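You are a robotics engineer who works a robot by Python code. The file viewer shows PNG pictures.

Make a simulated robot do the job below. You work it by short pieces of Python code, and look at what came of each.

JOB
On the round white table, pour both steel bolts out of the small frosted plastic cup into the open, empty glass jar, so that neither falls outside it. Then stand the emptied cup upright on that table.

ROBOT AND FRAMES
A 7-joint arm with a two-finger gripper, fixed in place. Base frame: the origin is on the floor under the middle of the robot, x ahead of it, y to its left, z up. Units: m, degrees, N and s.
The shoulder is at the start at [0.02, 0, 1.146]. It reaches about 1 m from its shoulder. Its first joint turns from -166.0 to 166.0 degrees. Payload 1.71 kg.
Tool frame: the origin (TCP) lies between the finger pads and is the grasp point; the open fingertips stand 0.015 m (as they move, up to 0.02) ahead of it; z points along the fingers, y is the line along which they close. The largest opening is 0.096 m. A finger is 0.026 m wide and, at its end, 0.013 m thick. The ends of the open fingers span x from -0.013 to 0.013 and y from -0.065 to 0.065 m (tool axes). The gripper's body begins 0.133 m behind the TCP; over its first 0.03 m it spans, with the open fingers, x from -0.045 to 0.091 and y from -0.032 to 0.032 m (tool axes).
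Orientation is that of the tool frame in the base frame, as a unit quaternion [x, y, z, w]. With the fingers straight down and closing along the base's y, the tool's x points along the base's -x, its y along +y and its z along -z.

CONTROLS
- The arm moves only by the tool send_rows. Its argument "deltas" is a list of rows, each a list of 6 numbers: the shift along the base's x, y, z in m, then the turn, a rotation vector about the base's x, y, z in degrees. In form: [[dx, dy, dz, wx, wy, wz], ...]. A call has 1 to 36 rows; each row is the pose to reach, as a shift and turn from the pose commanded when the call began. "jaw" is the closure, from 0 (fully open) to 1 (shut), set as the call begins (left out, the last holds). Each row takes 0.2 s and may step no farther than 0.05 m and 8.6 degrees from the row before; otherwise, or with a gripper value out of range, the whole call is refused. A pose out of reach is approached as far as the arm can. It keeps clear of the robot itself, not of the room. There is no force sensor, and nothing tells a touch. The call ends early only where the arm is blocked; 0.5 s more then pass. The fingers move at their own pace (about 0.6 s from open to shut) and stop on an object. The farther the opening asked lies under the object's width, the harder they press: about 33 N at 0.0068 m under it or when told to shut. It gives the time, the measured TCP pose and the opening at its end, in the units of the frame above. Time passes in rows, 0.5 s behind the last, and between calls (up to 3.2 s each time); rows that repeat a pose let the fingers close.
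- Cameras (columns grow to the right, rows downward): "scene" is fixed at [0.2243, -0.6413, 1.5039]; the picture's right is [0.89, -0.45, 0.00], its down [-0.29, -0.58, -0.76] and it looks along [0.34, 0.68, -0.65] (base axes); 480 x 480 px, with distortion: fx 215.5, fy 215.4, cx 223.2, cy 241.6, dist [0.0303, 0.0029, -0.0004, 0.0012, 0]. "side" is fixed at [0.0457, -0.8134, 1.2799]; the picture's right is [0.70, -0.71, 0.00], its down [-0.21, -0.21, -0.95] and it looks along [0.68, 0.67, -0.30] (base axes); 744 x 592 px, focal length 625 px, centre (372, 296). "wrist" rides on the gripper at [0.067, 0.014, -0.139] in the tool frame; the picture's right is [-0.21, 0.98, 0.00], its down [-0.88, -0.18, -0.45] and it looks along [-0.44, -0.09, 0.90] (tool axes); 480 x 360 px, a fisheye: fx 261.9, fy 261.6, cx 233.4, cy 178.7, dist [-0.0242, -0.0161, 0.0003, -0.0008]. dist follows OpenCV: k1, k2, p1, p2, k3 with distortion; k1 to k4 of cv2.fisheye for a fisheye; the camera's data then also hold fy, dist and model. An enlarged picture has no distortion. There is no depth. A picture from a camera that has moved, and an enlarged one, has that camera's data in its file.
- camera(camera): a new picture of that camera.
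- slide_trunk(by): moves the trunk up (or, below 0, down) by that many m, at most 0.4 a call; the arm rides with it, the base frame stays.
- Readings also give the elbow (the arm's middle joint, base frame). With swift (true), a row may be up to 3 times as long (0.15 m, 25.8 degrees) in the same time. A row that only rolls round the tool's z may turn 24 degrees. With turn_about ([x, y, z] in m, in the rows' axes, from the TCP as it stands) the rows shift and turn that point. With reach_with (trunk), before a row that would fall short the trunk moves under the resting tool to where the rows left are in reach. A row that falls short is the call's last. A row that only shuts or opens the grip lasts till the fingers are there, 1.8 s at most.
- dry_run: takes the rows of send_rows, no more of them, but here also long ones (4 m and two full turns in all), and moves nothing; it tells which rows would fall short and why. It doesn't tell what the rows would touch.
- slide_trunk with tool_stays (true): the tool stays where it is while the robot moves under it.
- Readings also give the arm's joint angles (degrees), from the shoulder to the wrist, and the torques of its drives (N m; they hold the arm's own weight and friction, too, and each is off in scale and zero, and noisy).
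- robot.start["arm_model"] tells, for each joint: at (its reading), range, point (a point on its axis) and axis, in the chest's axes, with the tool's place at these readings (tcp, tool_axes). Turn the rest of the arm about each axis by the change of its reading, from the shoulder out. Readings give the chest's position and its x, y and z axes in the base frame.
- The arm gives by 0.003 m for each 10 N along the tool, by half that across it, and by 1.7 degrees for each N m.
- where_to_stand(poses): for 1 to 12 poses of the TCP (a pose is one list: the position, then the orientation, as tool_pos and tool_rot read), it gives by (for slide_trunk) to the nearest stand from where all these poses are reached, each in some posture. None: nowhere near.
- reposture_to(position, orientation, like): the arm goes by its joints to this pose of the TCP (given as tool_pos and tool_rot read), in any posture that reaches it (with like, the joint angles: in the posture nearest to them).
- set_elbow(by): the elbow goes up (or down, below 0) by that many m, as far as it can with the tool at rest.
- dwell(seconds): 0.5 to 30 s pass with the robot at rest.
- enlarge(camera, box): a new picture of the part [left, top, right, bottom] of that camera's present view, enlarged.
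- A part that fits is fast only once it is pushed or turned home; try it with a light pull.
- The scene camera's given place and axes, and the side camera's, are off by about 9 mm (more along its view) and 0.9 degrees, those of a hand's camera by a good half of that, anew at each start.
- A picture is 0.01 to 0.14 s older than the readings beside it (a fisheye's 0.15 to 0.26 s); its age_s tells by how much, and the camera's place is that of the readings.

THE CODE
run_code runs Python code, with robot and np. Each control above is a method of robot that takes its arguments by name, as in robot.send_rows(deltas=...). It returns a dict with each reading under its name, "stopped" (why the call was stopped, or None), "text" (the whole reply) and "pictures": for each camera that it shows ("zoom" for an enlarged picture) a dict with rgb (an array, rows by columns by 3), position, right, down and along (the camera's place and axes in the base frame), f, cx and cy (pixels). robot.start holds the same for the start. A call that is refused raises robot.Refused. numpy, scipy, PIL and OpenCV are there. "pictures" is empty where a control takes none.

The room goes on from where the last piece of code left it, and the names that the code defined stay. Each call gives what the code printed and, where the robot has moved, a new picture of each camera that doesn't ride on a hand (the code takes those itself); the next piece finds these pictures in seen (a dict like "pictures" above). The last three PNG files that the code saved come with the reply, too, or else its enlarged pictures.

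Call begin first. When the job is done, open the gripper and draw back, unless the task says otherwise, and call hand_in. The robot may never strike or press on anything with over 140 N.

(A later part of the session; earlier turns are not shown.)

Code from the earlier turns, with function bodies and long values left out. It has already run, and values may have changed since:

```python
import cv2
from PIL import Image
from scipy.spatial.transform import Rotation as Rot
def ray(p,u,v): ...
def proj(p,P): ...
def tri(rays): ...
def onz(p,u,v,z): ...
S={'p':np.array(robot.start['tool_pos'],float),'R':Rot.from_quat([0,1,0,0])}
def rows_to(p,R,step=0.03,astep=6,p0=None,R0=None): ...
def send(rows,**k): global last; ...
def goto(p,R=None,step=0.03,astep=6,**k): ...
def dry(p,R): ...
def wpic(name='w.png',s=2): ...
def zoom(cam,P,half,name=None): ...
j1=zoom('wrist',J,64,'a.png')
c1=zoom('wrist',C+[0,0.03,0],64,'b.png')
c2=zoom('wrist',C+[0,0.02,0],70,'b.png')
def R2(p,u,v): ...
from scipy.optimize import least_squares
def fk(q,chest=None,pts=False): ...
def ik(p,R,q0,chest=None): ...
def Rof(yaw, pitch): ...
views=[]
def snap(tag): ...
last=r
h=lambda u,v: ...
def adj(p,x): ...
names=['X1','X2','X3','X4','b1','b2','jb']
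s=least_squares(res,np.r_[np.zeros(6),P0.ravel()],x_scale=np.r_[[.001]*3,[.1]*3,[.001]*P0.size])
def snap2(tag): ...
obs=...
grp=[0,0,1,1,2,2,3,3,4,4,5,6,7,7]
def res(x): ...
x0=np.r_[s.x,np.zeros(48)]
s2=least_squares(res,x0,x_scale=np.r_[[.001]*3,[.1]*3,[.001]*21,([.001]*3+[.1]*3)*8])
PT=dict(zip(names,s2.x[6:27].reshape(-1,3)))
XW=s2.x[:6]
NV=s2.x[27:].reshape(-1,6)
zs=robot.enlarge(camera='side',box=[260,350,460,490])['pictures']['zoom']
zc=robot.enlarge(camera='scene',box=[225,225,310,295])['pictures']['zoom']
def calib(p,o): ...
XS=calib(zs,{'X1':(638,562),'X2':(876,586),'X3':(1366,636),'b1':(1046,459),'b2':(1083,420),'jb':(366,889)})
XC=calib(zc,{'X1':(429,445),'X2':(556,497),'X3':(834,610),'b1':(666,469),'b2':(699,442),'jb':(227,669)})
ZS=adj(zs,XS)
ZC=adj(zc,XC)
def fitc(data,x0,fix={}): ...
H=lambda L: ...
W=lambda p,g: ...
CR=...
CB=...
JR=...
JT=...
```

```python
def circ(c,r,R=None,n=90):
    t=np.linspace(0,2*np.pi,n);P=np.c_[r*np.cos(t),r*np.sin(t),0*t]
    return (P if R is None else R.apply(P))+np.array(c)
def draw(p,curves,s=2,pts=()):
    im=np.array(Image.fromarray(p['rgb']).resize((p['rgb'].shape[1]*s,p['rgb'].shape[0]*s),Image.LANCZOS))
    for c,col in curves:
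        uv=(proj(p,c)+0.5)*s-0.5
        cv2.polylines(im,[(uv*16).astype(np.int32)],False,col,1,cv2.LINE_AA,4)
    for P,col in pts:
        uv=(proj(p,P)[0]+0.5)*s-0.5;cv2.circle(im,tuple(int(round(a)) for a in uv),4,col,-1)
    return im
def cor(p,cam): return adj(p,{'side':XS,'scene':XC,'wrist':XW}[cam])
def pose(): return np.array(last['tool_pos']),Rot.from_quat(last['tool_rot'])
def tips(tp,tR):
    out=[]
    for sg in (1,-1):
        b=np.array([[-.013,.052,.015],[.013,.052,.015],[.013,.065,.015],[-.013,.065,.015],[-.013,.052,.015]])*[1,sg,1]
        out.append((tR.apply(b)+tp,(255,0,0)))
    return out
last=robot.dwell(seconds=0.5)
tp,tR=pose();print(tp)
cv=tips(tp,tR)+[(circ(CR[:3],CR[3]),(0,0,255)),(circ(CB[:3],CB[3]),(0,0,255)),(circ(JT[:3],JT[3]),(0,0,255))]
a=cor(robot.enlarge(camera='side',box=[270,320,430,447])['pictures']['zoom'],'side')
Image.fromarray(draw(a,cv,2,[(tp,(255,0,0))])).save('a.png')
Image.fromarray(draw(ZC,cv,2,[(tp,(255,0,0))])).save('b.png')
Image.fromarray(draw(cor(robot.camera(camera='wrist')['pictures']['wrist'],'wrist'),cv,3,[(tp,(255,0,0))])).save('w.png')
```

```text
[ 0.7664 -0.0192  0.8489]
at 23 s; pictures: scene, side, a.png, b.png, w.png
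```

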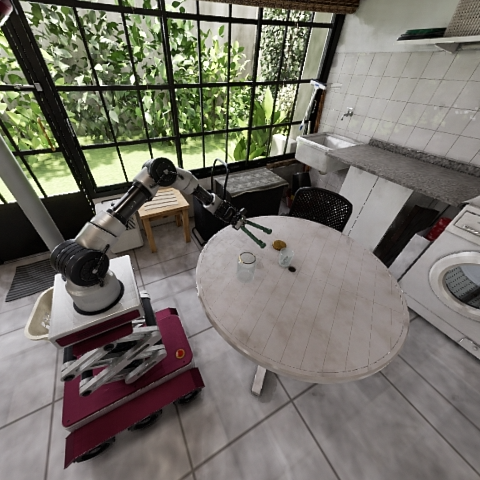

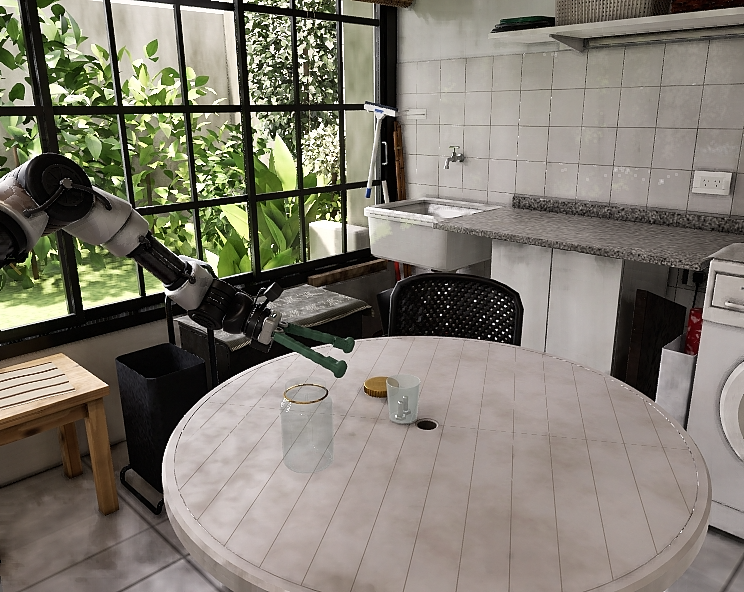

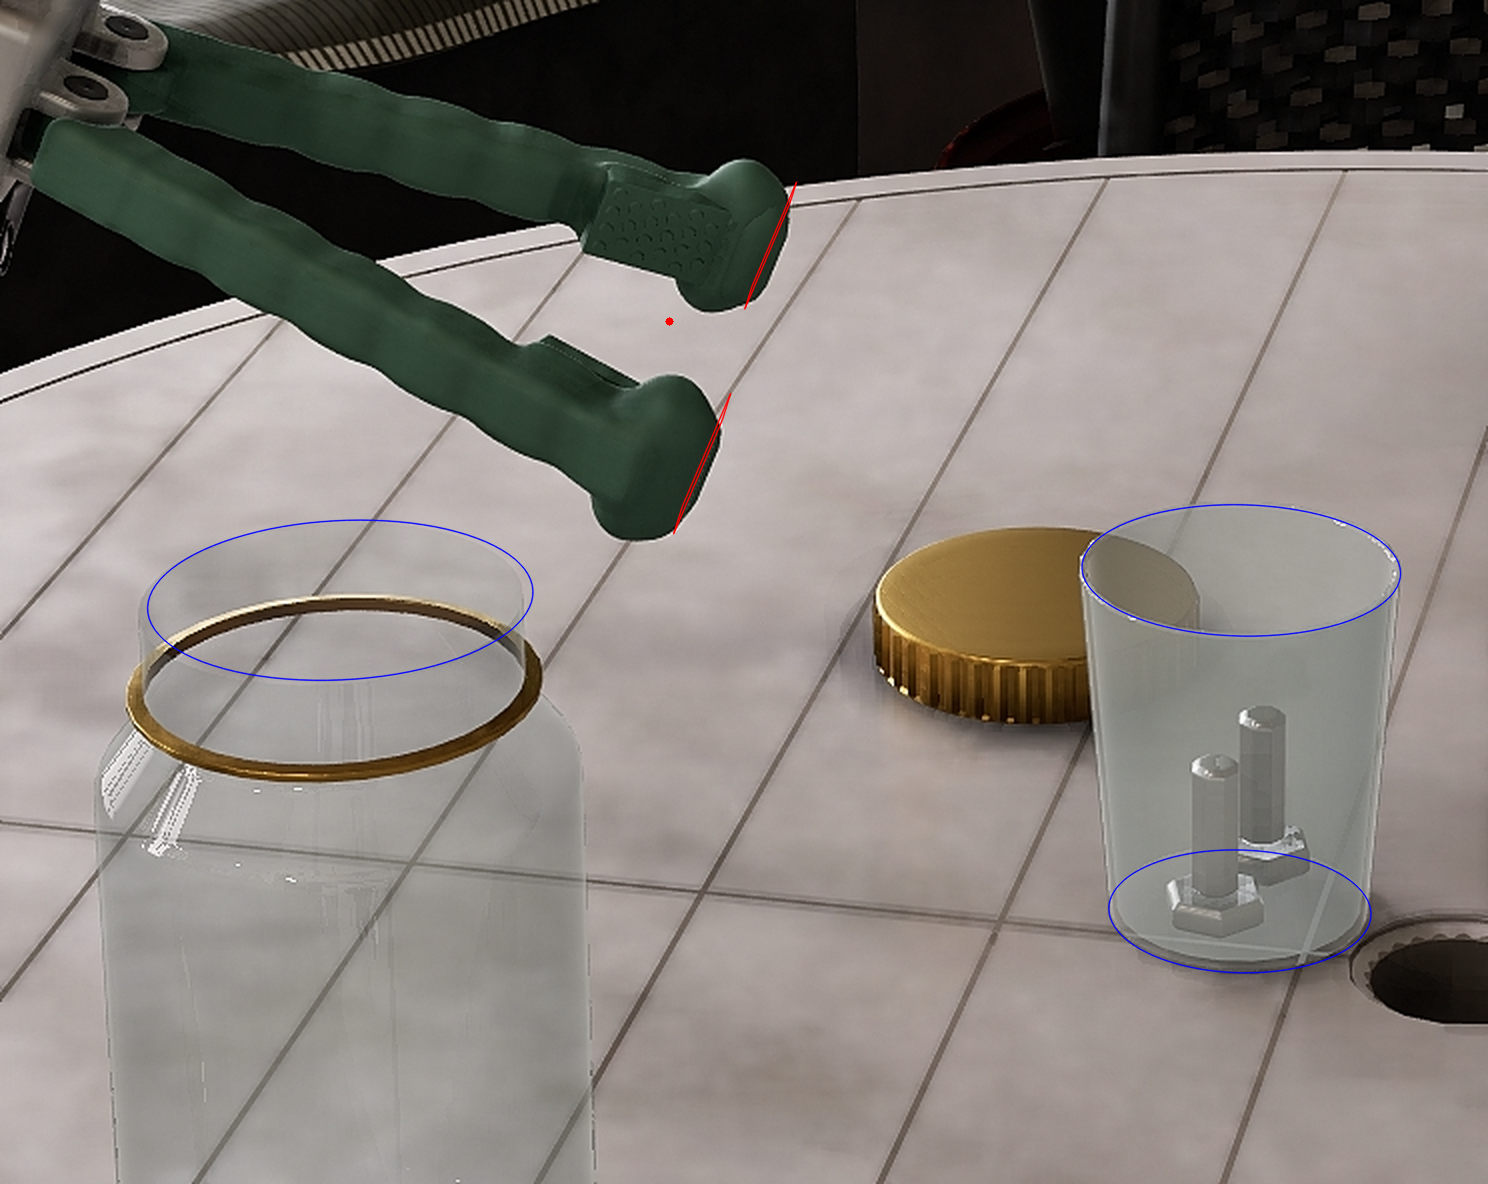

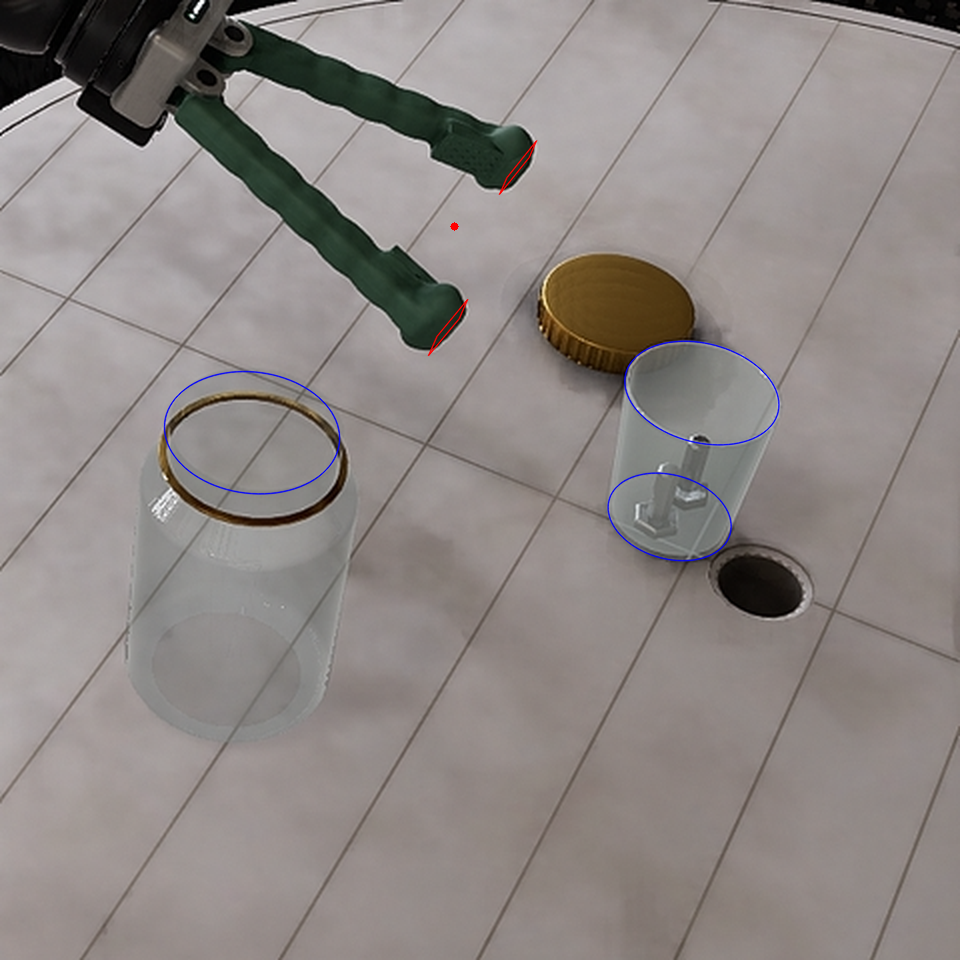

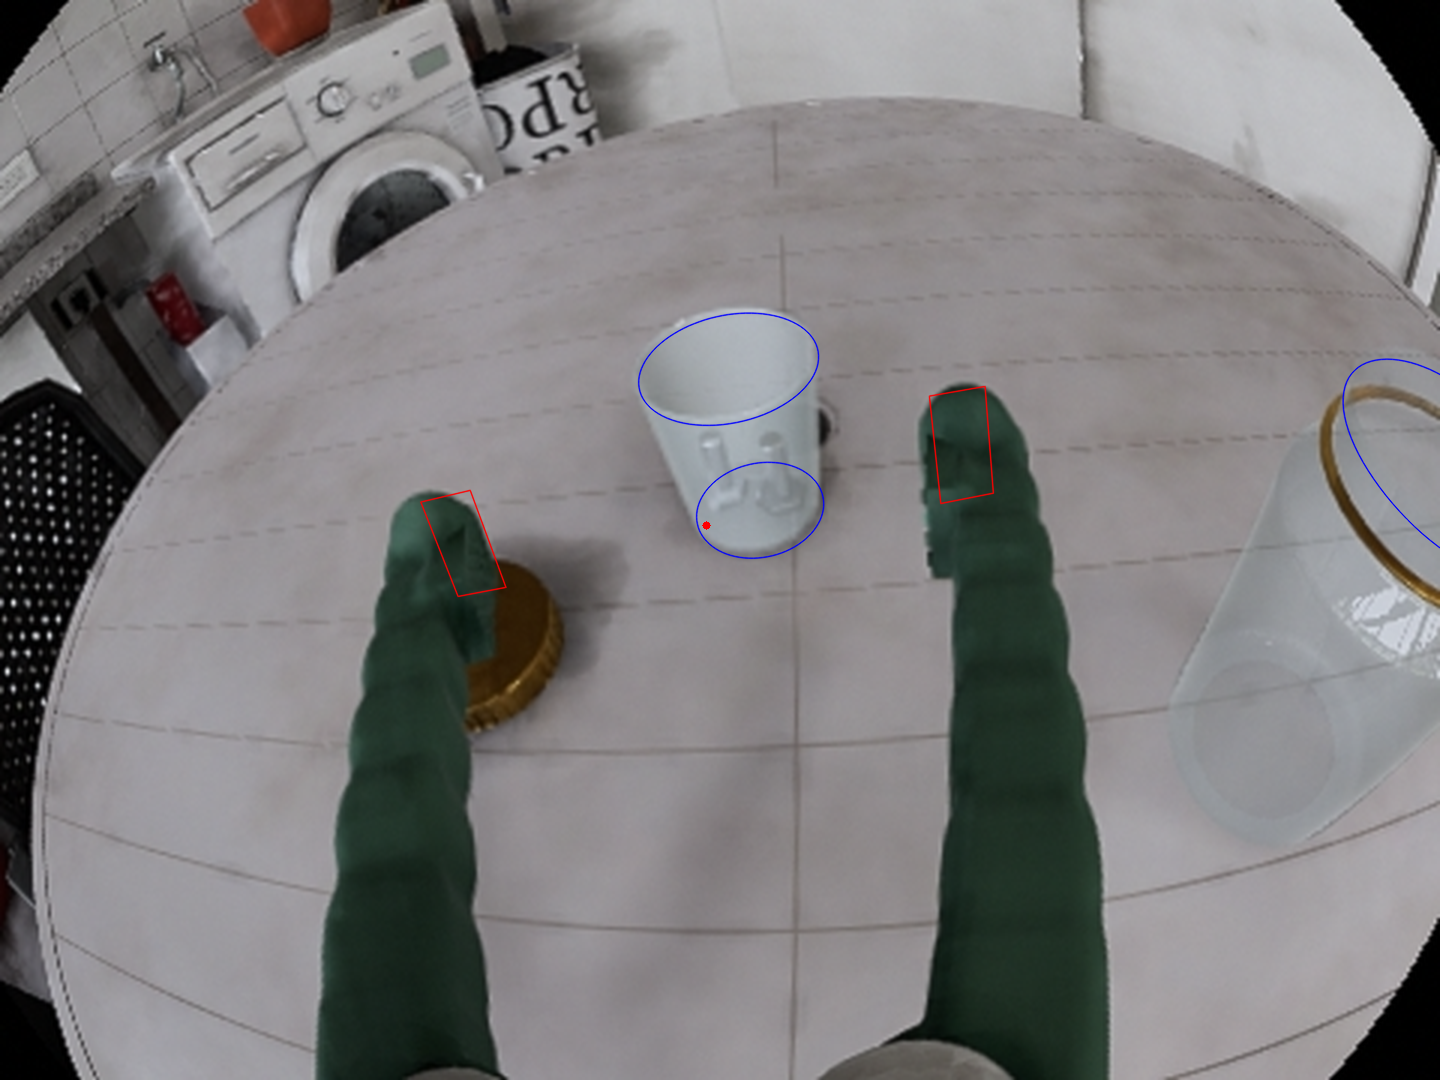

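```python
Z6=[0.]*6
for j in (0.42,0.0):
    send([Z6]*4,jaw=j)
CUP=np.array([0.8357,-0.1137,0.725]);Rg=Rof(-50,22)
dg=np.array([np.cos(np.radians(-50)),np.sin(np.radians(-50)),0])
G=CUP+[0,0,0.040]+dg*0.002
dry(G,Rg)
goto(G-dg*0.065+[0,0,0.015],Rg,step=0.015)
def look(cv=None,cen=None,wz=None,half=75):
    global last
    tp,tR=pose();cen=tp if cen is None else cen
    cv=[] if cv is None else cv
    a=cor(zoom('side',cen+np.array([0,0,-0.02]),half),'side');b=cor(zoom('scene',cen,half*0.55),'scene');w=cor(robot.camera(camera='wrist')['pictures']['wrist'],'wrist')
    Image.fromarray(draw(a,cv,2,[(tp,(255,0,0))])).save('a.png')
    Image.fromarray(draw(b,cv,2,[(tp,(255,0,0))])).save('b.png')
    Image.fromarray(draw(w,cv,3,[(tp,(255,0,0))])).save('w.png')
    return a,b,w
look([(circ(CR[:3],CR[3]),(0,0,255)),(circ(CB[:3],CB[3]),(0,0,255))],half=100);
```

```text
t 24.6 pos [0.7666, -0.0192, 0.8488] err [ 0.0016  0.0008 -0.0012] [ 0.24  0.12 -0.  ] grip 0.056 stop None q [-30.7, 58.6, -24.9, 84.4, -78.7, 42.8, -43.8] elbow [0.3404, 0.1703, 1.1765]
t 25.8 pos [0.7662, -0.0191, 0.8486] err [ 0.0012  0.0009 -0.0014] [ 0.28  0.28 -0.13] grip 0.0962 stop None q [-30.7, 58.5, -24.8, 84.4, -78.6, 42.8, -44.0] elbow [0.3404, 0.1703, 1.1765]
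every row is in reach
t 27.4 pos [0.7944, -0.067, 0.7786] err [-0.0008 -0.0016 -0.0014] [ 0.13  0.17 -0.2 ] grip 0.0962 stop None q [-25.7, 68.3, -26.2, 77.1, -81.0, 38.8, -39.8] elbow [0.3765, 0.1521, 1.1129]
at 27 s; pictures: scene, side, a.png, b.png, w.png
```

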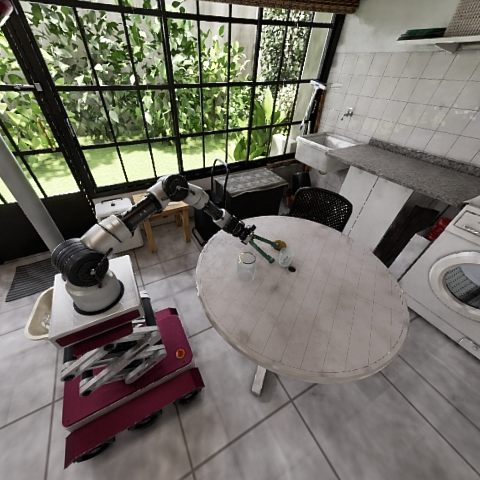

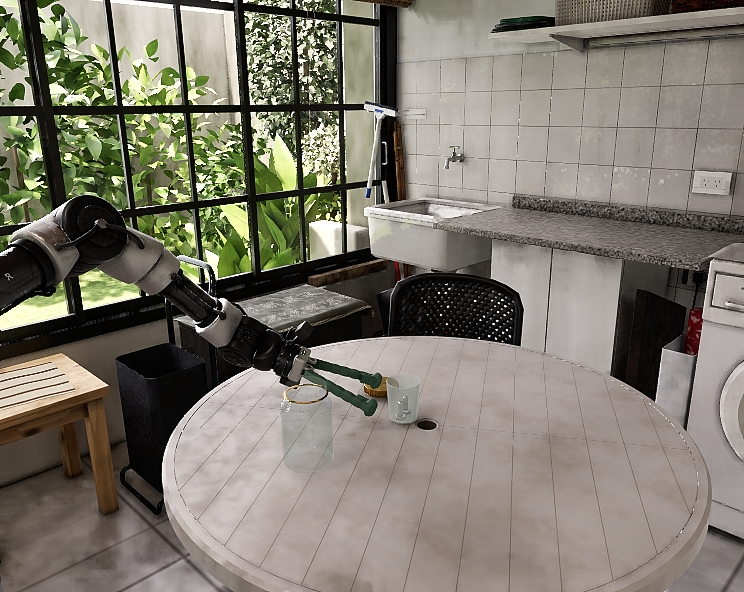

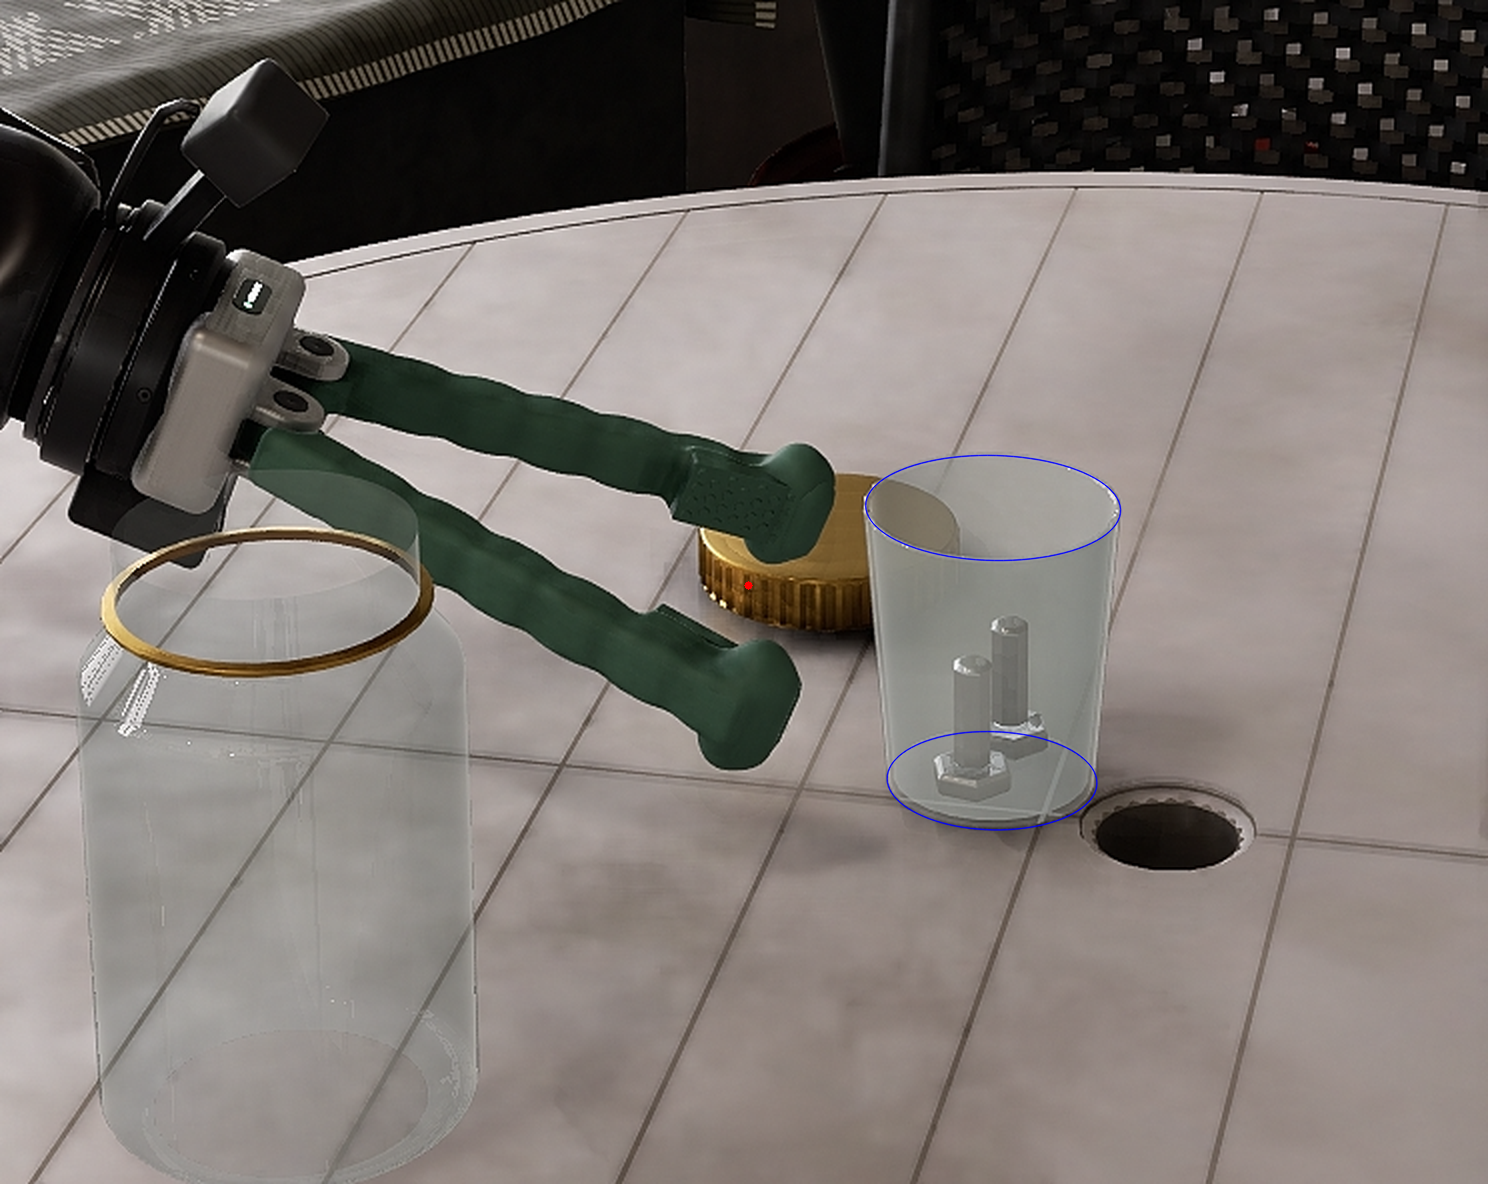

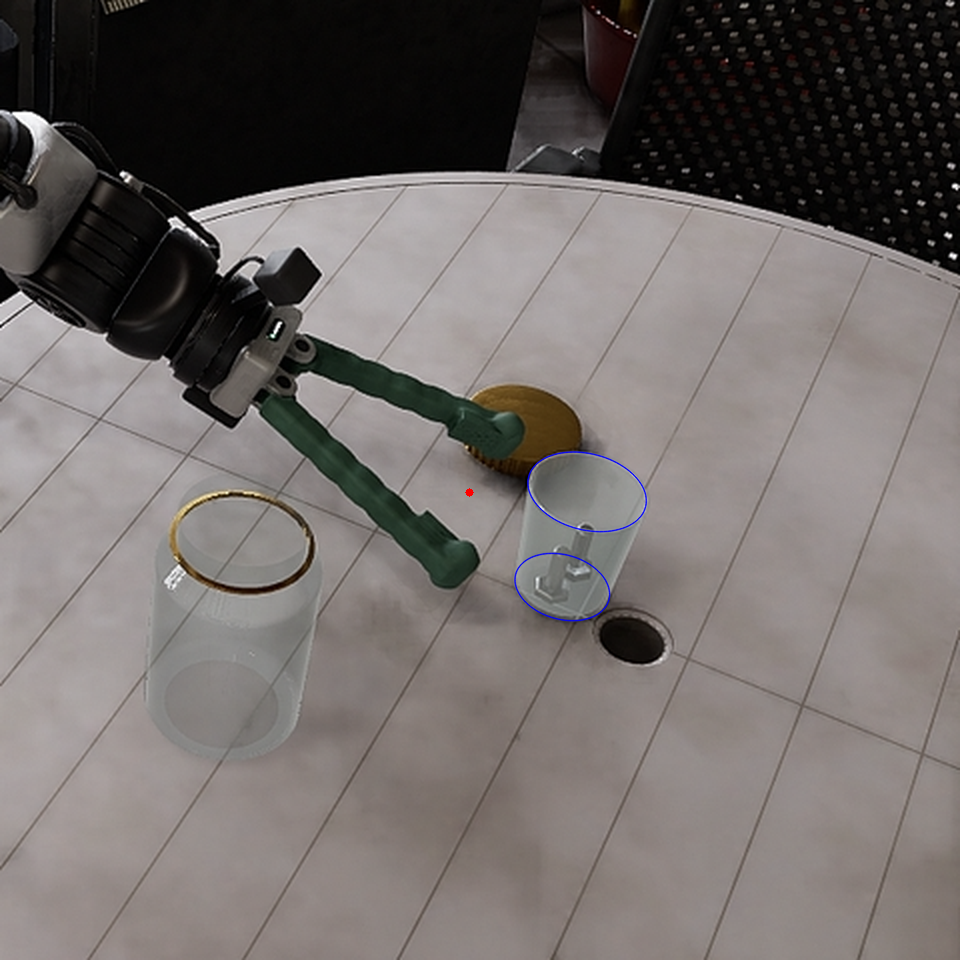

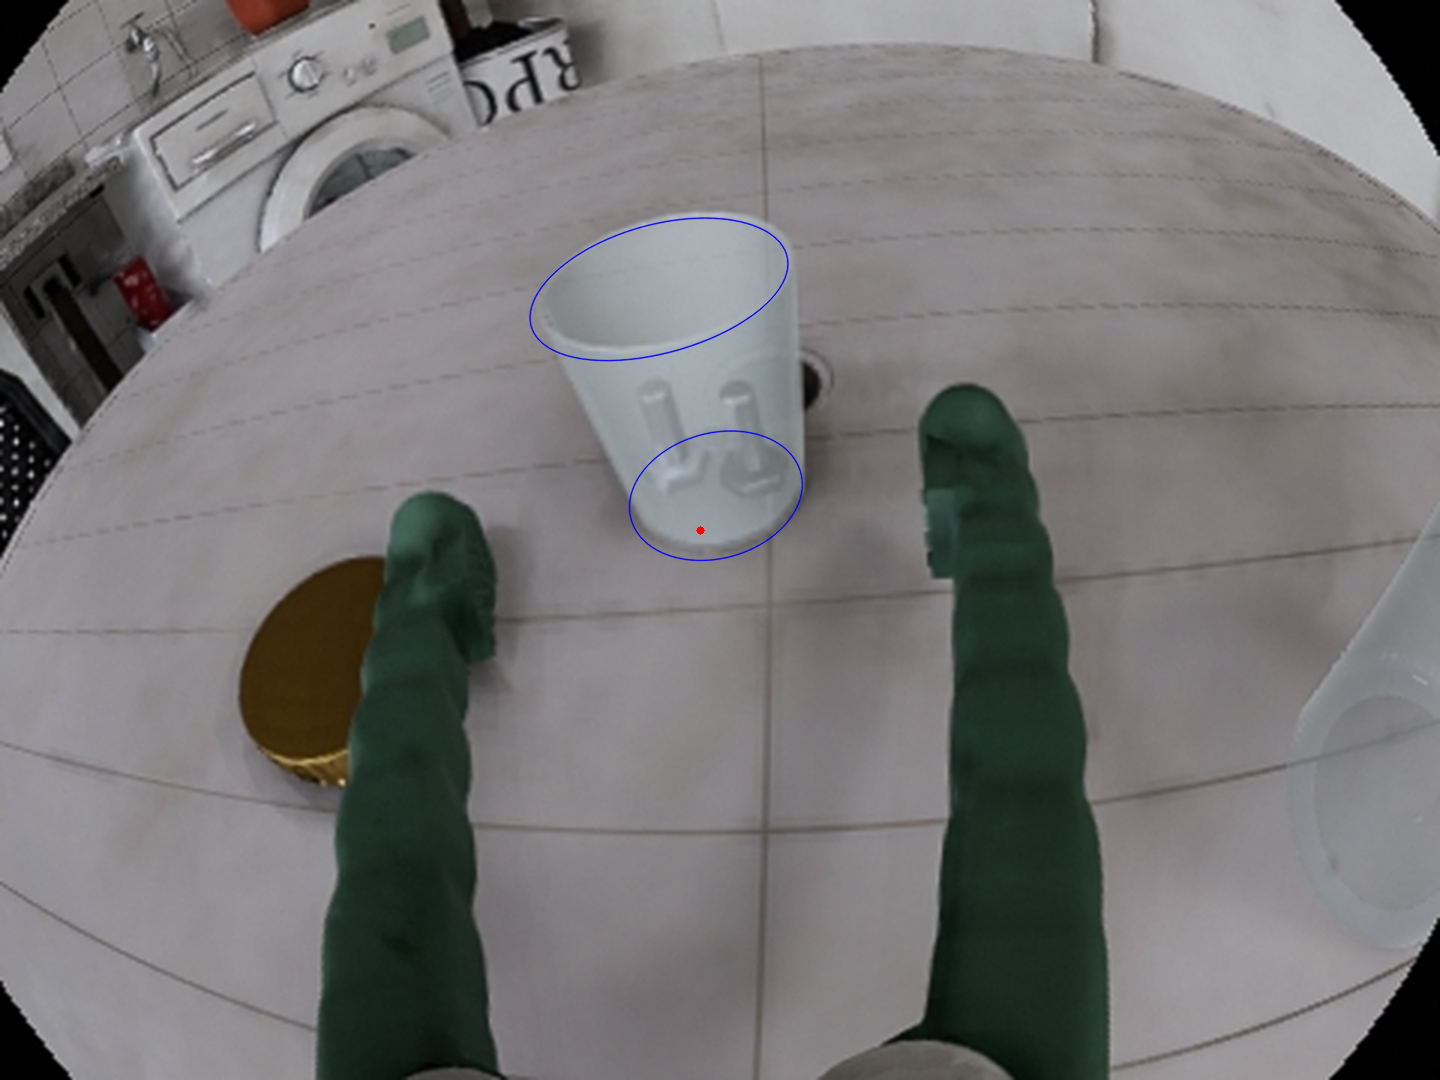

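```python
goto(G+[0,0,0.001],Rg,step=0.01)
send([Z6]*3,jaw=0.22)
look([(circ(CR[:3],CR[3]),(0,0,255)),(circ(CB[:3],CB[3]),(0,0,255))],half=65);
```

```text
t 29.3 pos [0.8353, -0.1152, 0.7657] err [-0.0017  0.     -0.0003] [ 0.22  0.23 -0.32] grip 0.0962 stop None q [-18.3, 73.2, -25.1, 65.9, -79.0, 36.9, -46.6] elbow [0.4003, 0.1086, 1.0804]
t 30.2 pos [0.837, -0.1141, 0.7646] err [ 0.      0.0011 -0.0014] [ 0.09 -0.05 -0.34] grip 0.0748 stop None q [-18.5, 73.5, -25.3, 65.6, -79.0, 37.1, -46.2] elbow [0.3986, 0.1115, 1.0763]
at 30 s; pictures: scene, side, a.png, b.png, w.png
```

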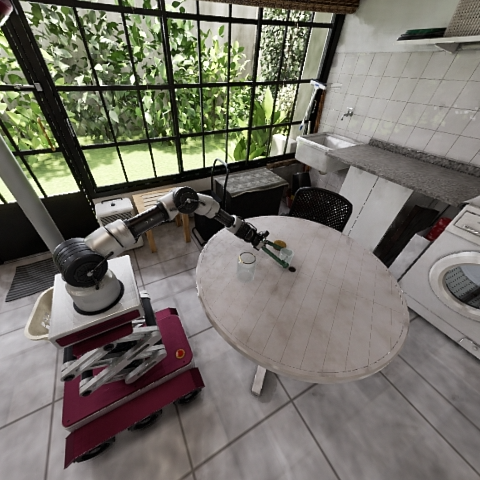

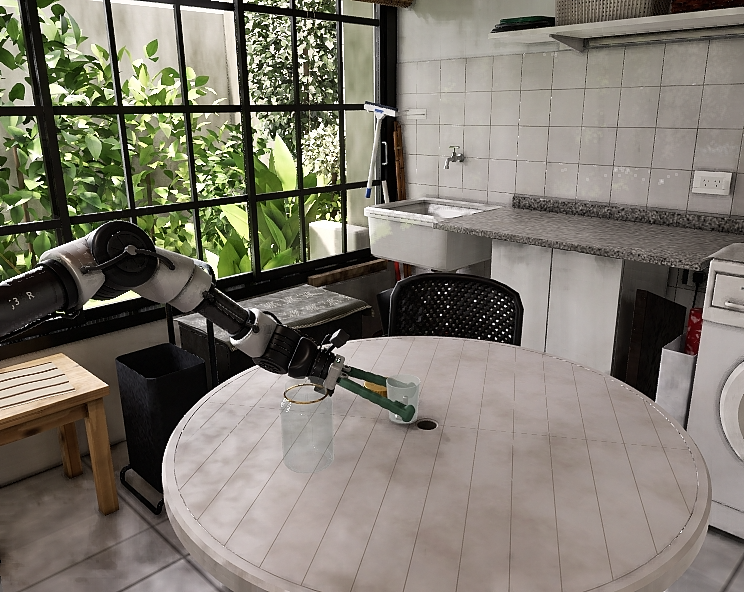

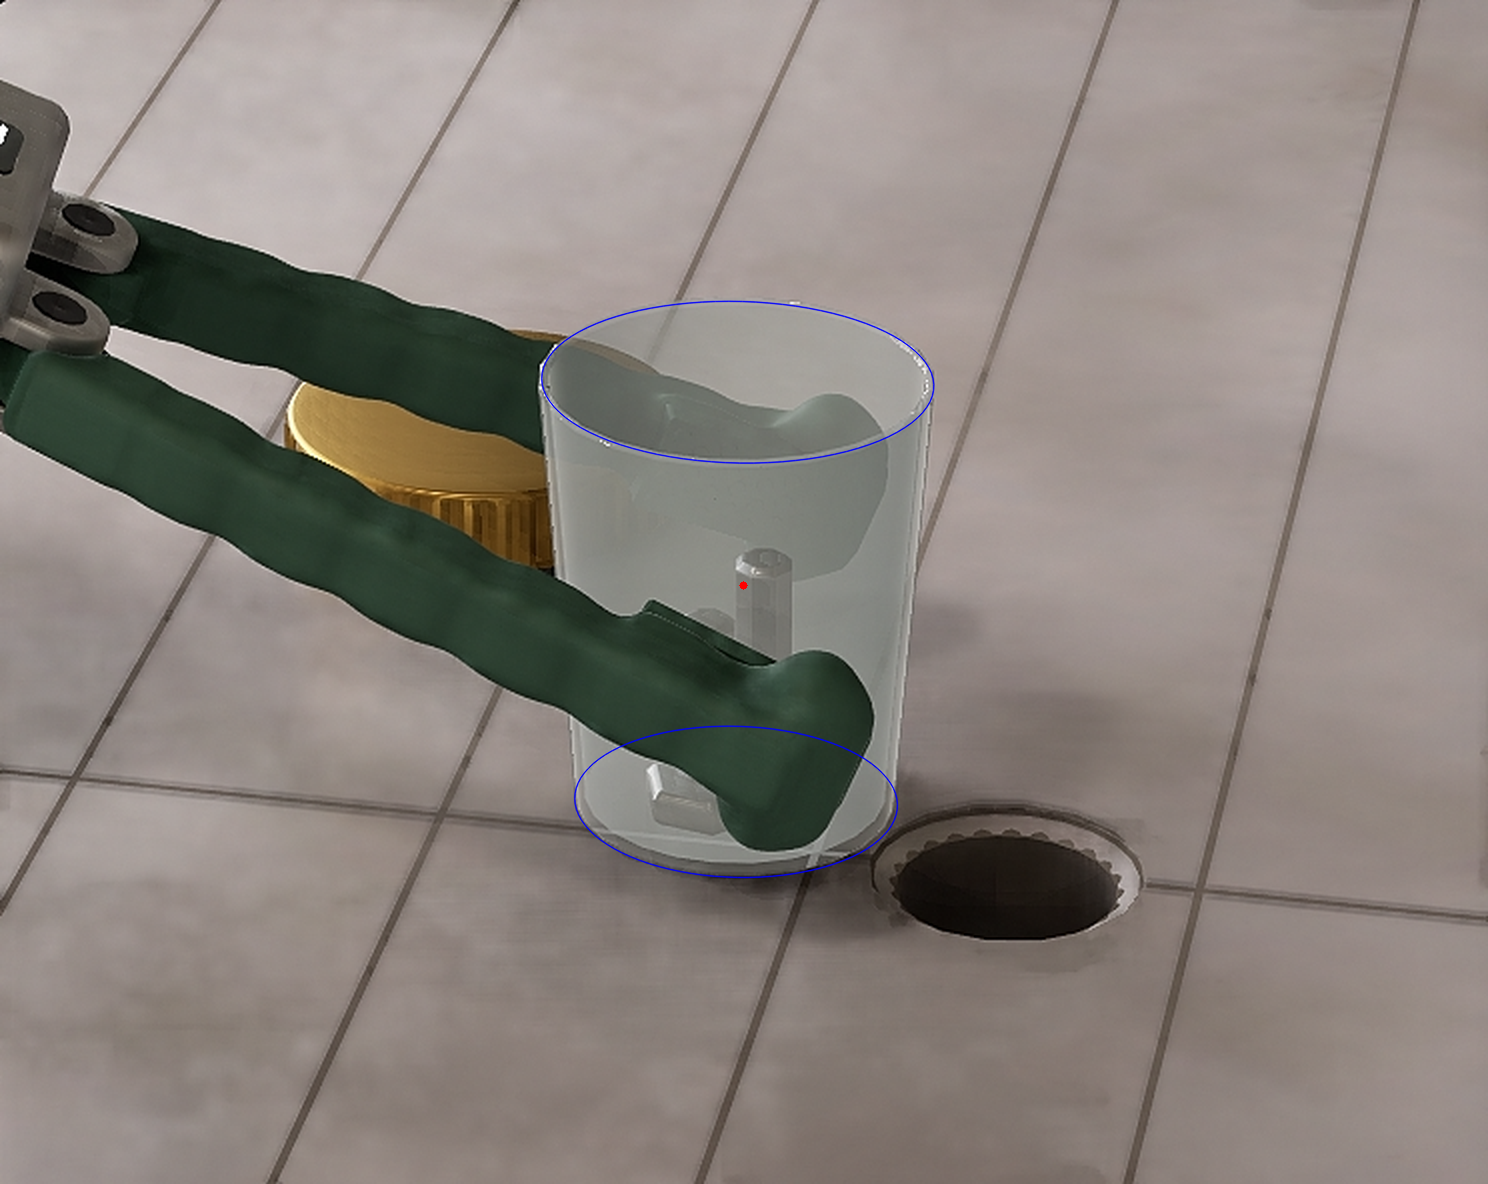

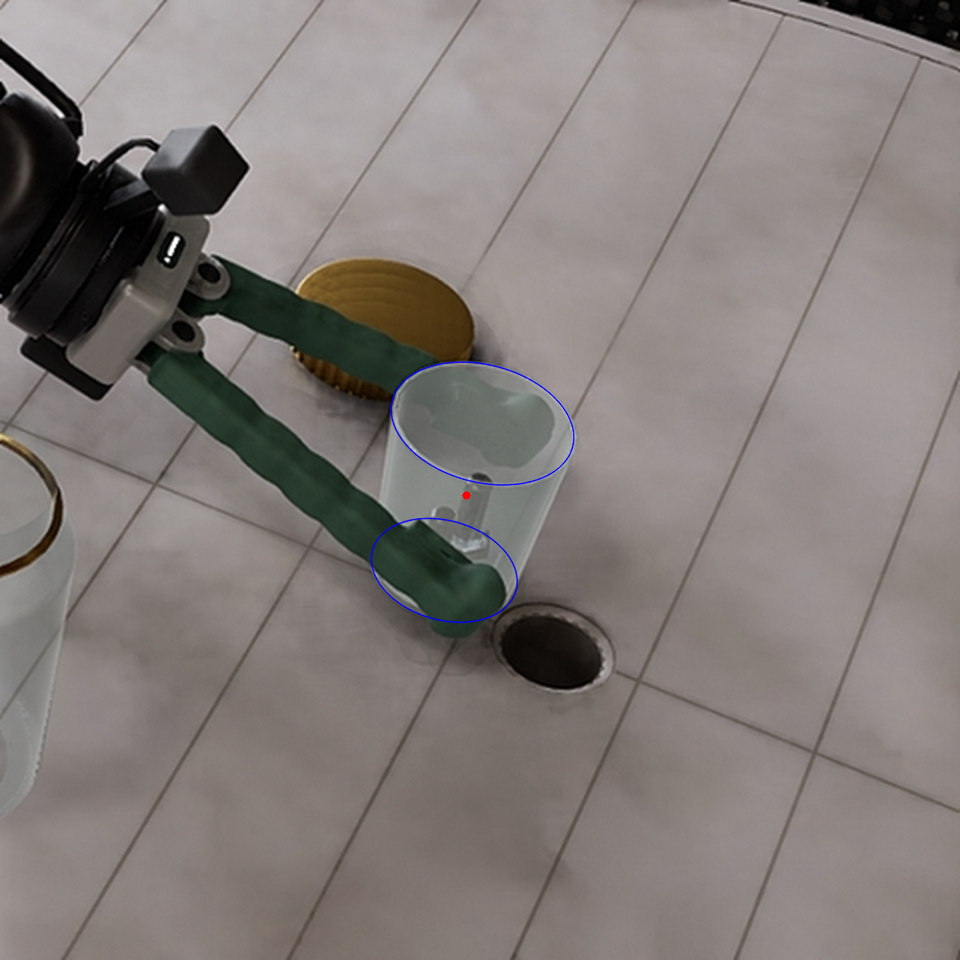

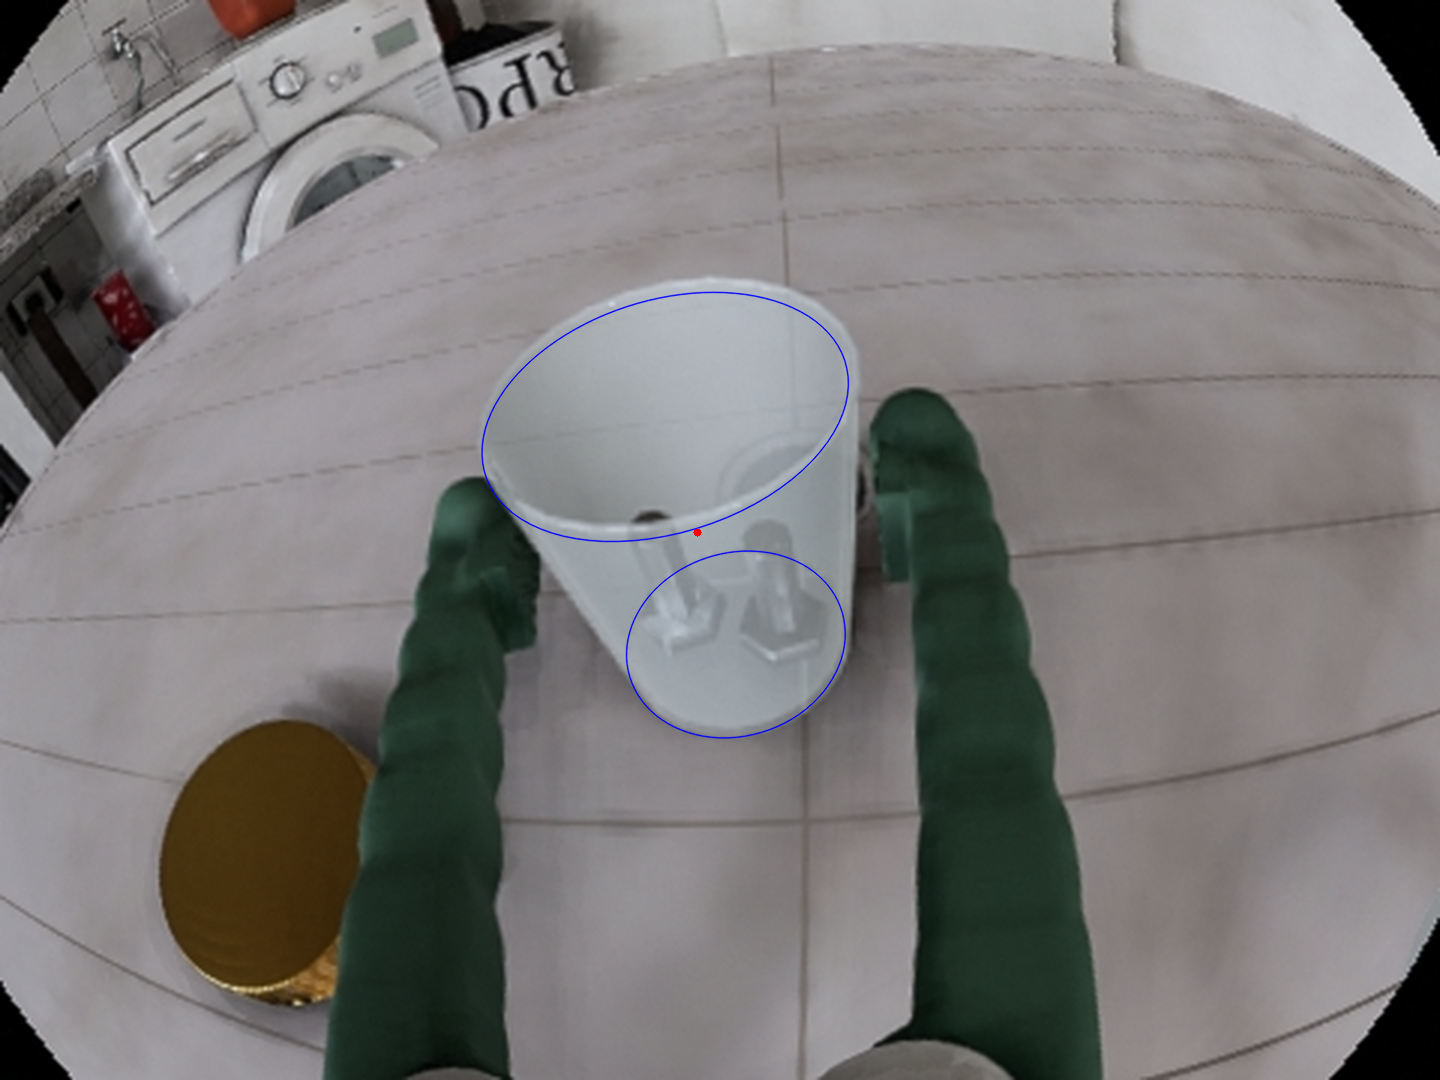

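```python
send([Z6]*3,jaw=0.33)
send([Z6]*4,jaw=0.425)
tpG,tRG=pose();SG=S['p'].copy()
look([(circ(CR[:3],CR[3]),(0,0,255)),(circ(CB[:3],CB[3]),(0,0,255))],half=65);
```

```text
t 31.2 pos [0.8367, -0.1141, 0.765] err [-0.0003  0.0011 -0.001 ] [ 0.15 -0.08 -0.43] grip 0.0639 stop None q [-18.4, 73.4, -25.1, 65.6, -78.8, 37.2, -46.6] elbow [0.401, 0.1095, 1.0836]
t 32.4 pos [0.8362, -0.1152, 0.7662] err [-0.0008  0.      0.0002] [-0.01  0.17 -0.45] grip 0.0634 stop None q [-18.3, 73.4, -24.9, 65.5, -78.6, 37.4, -47.2] elbow [0.401, 0.1095, 1.0836]
at 32 s; pictures: scene, side, a.png, b.png, w.png
```

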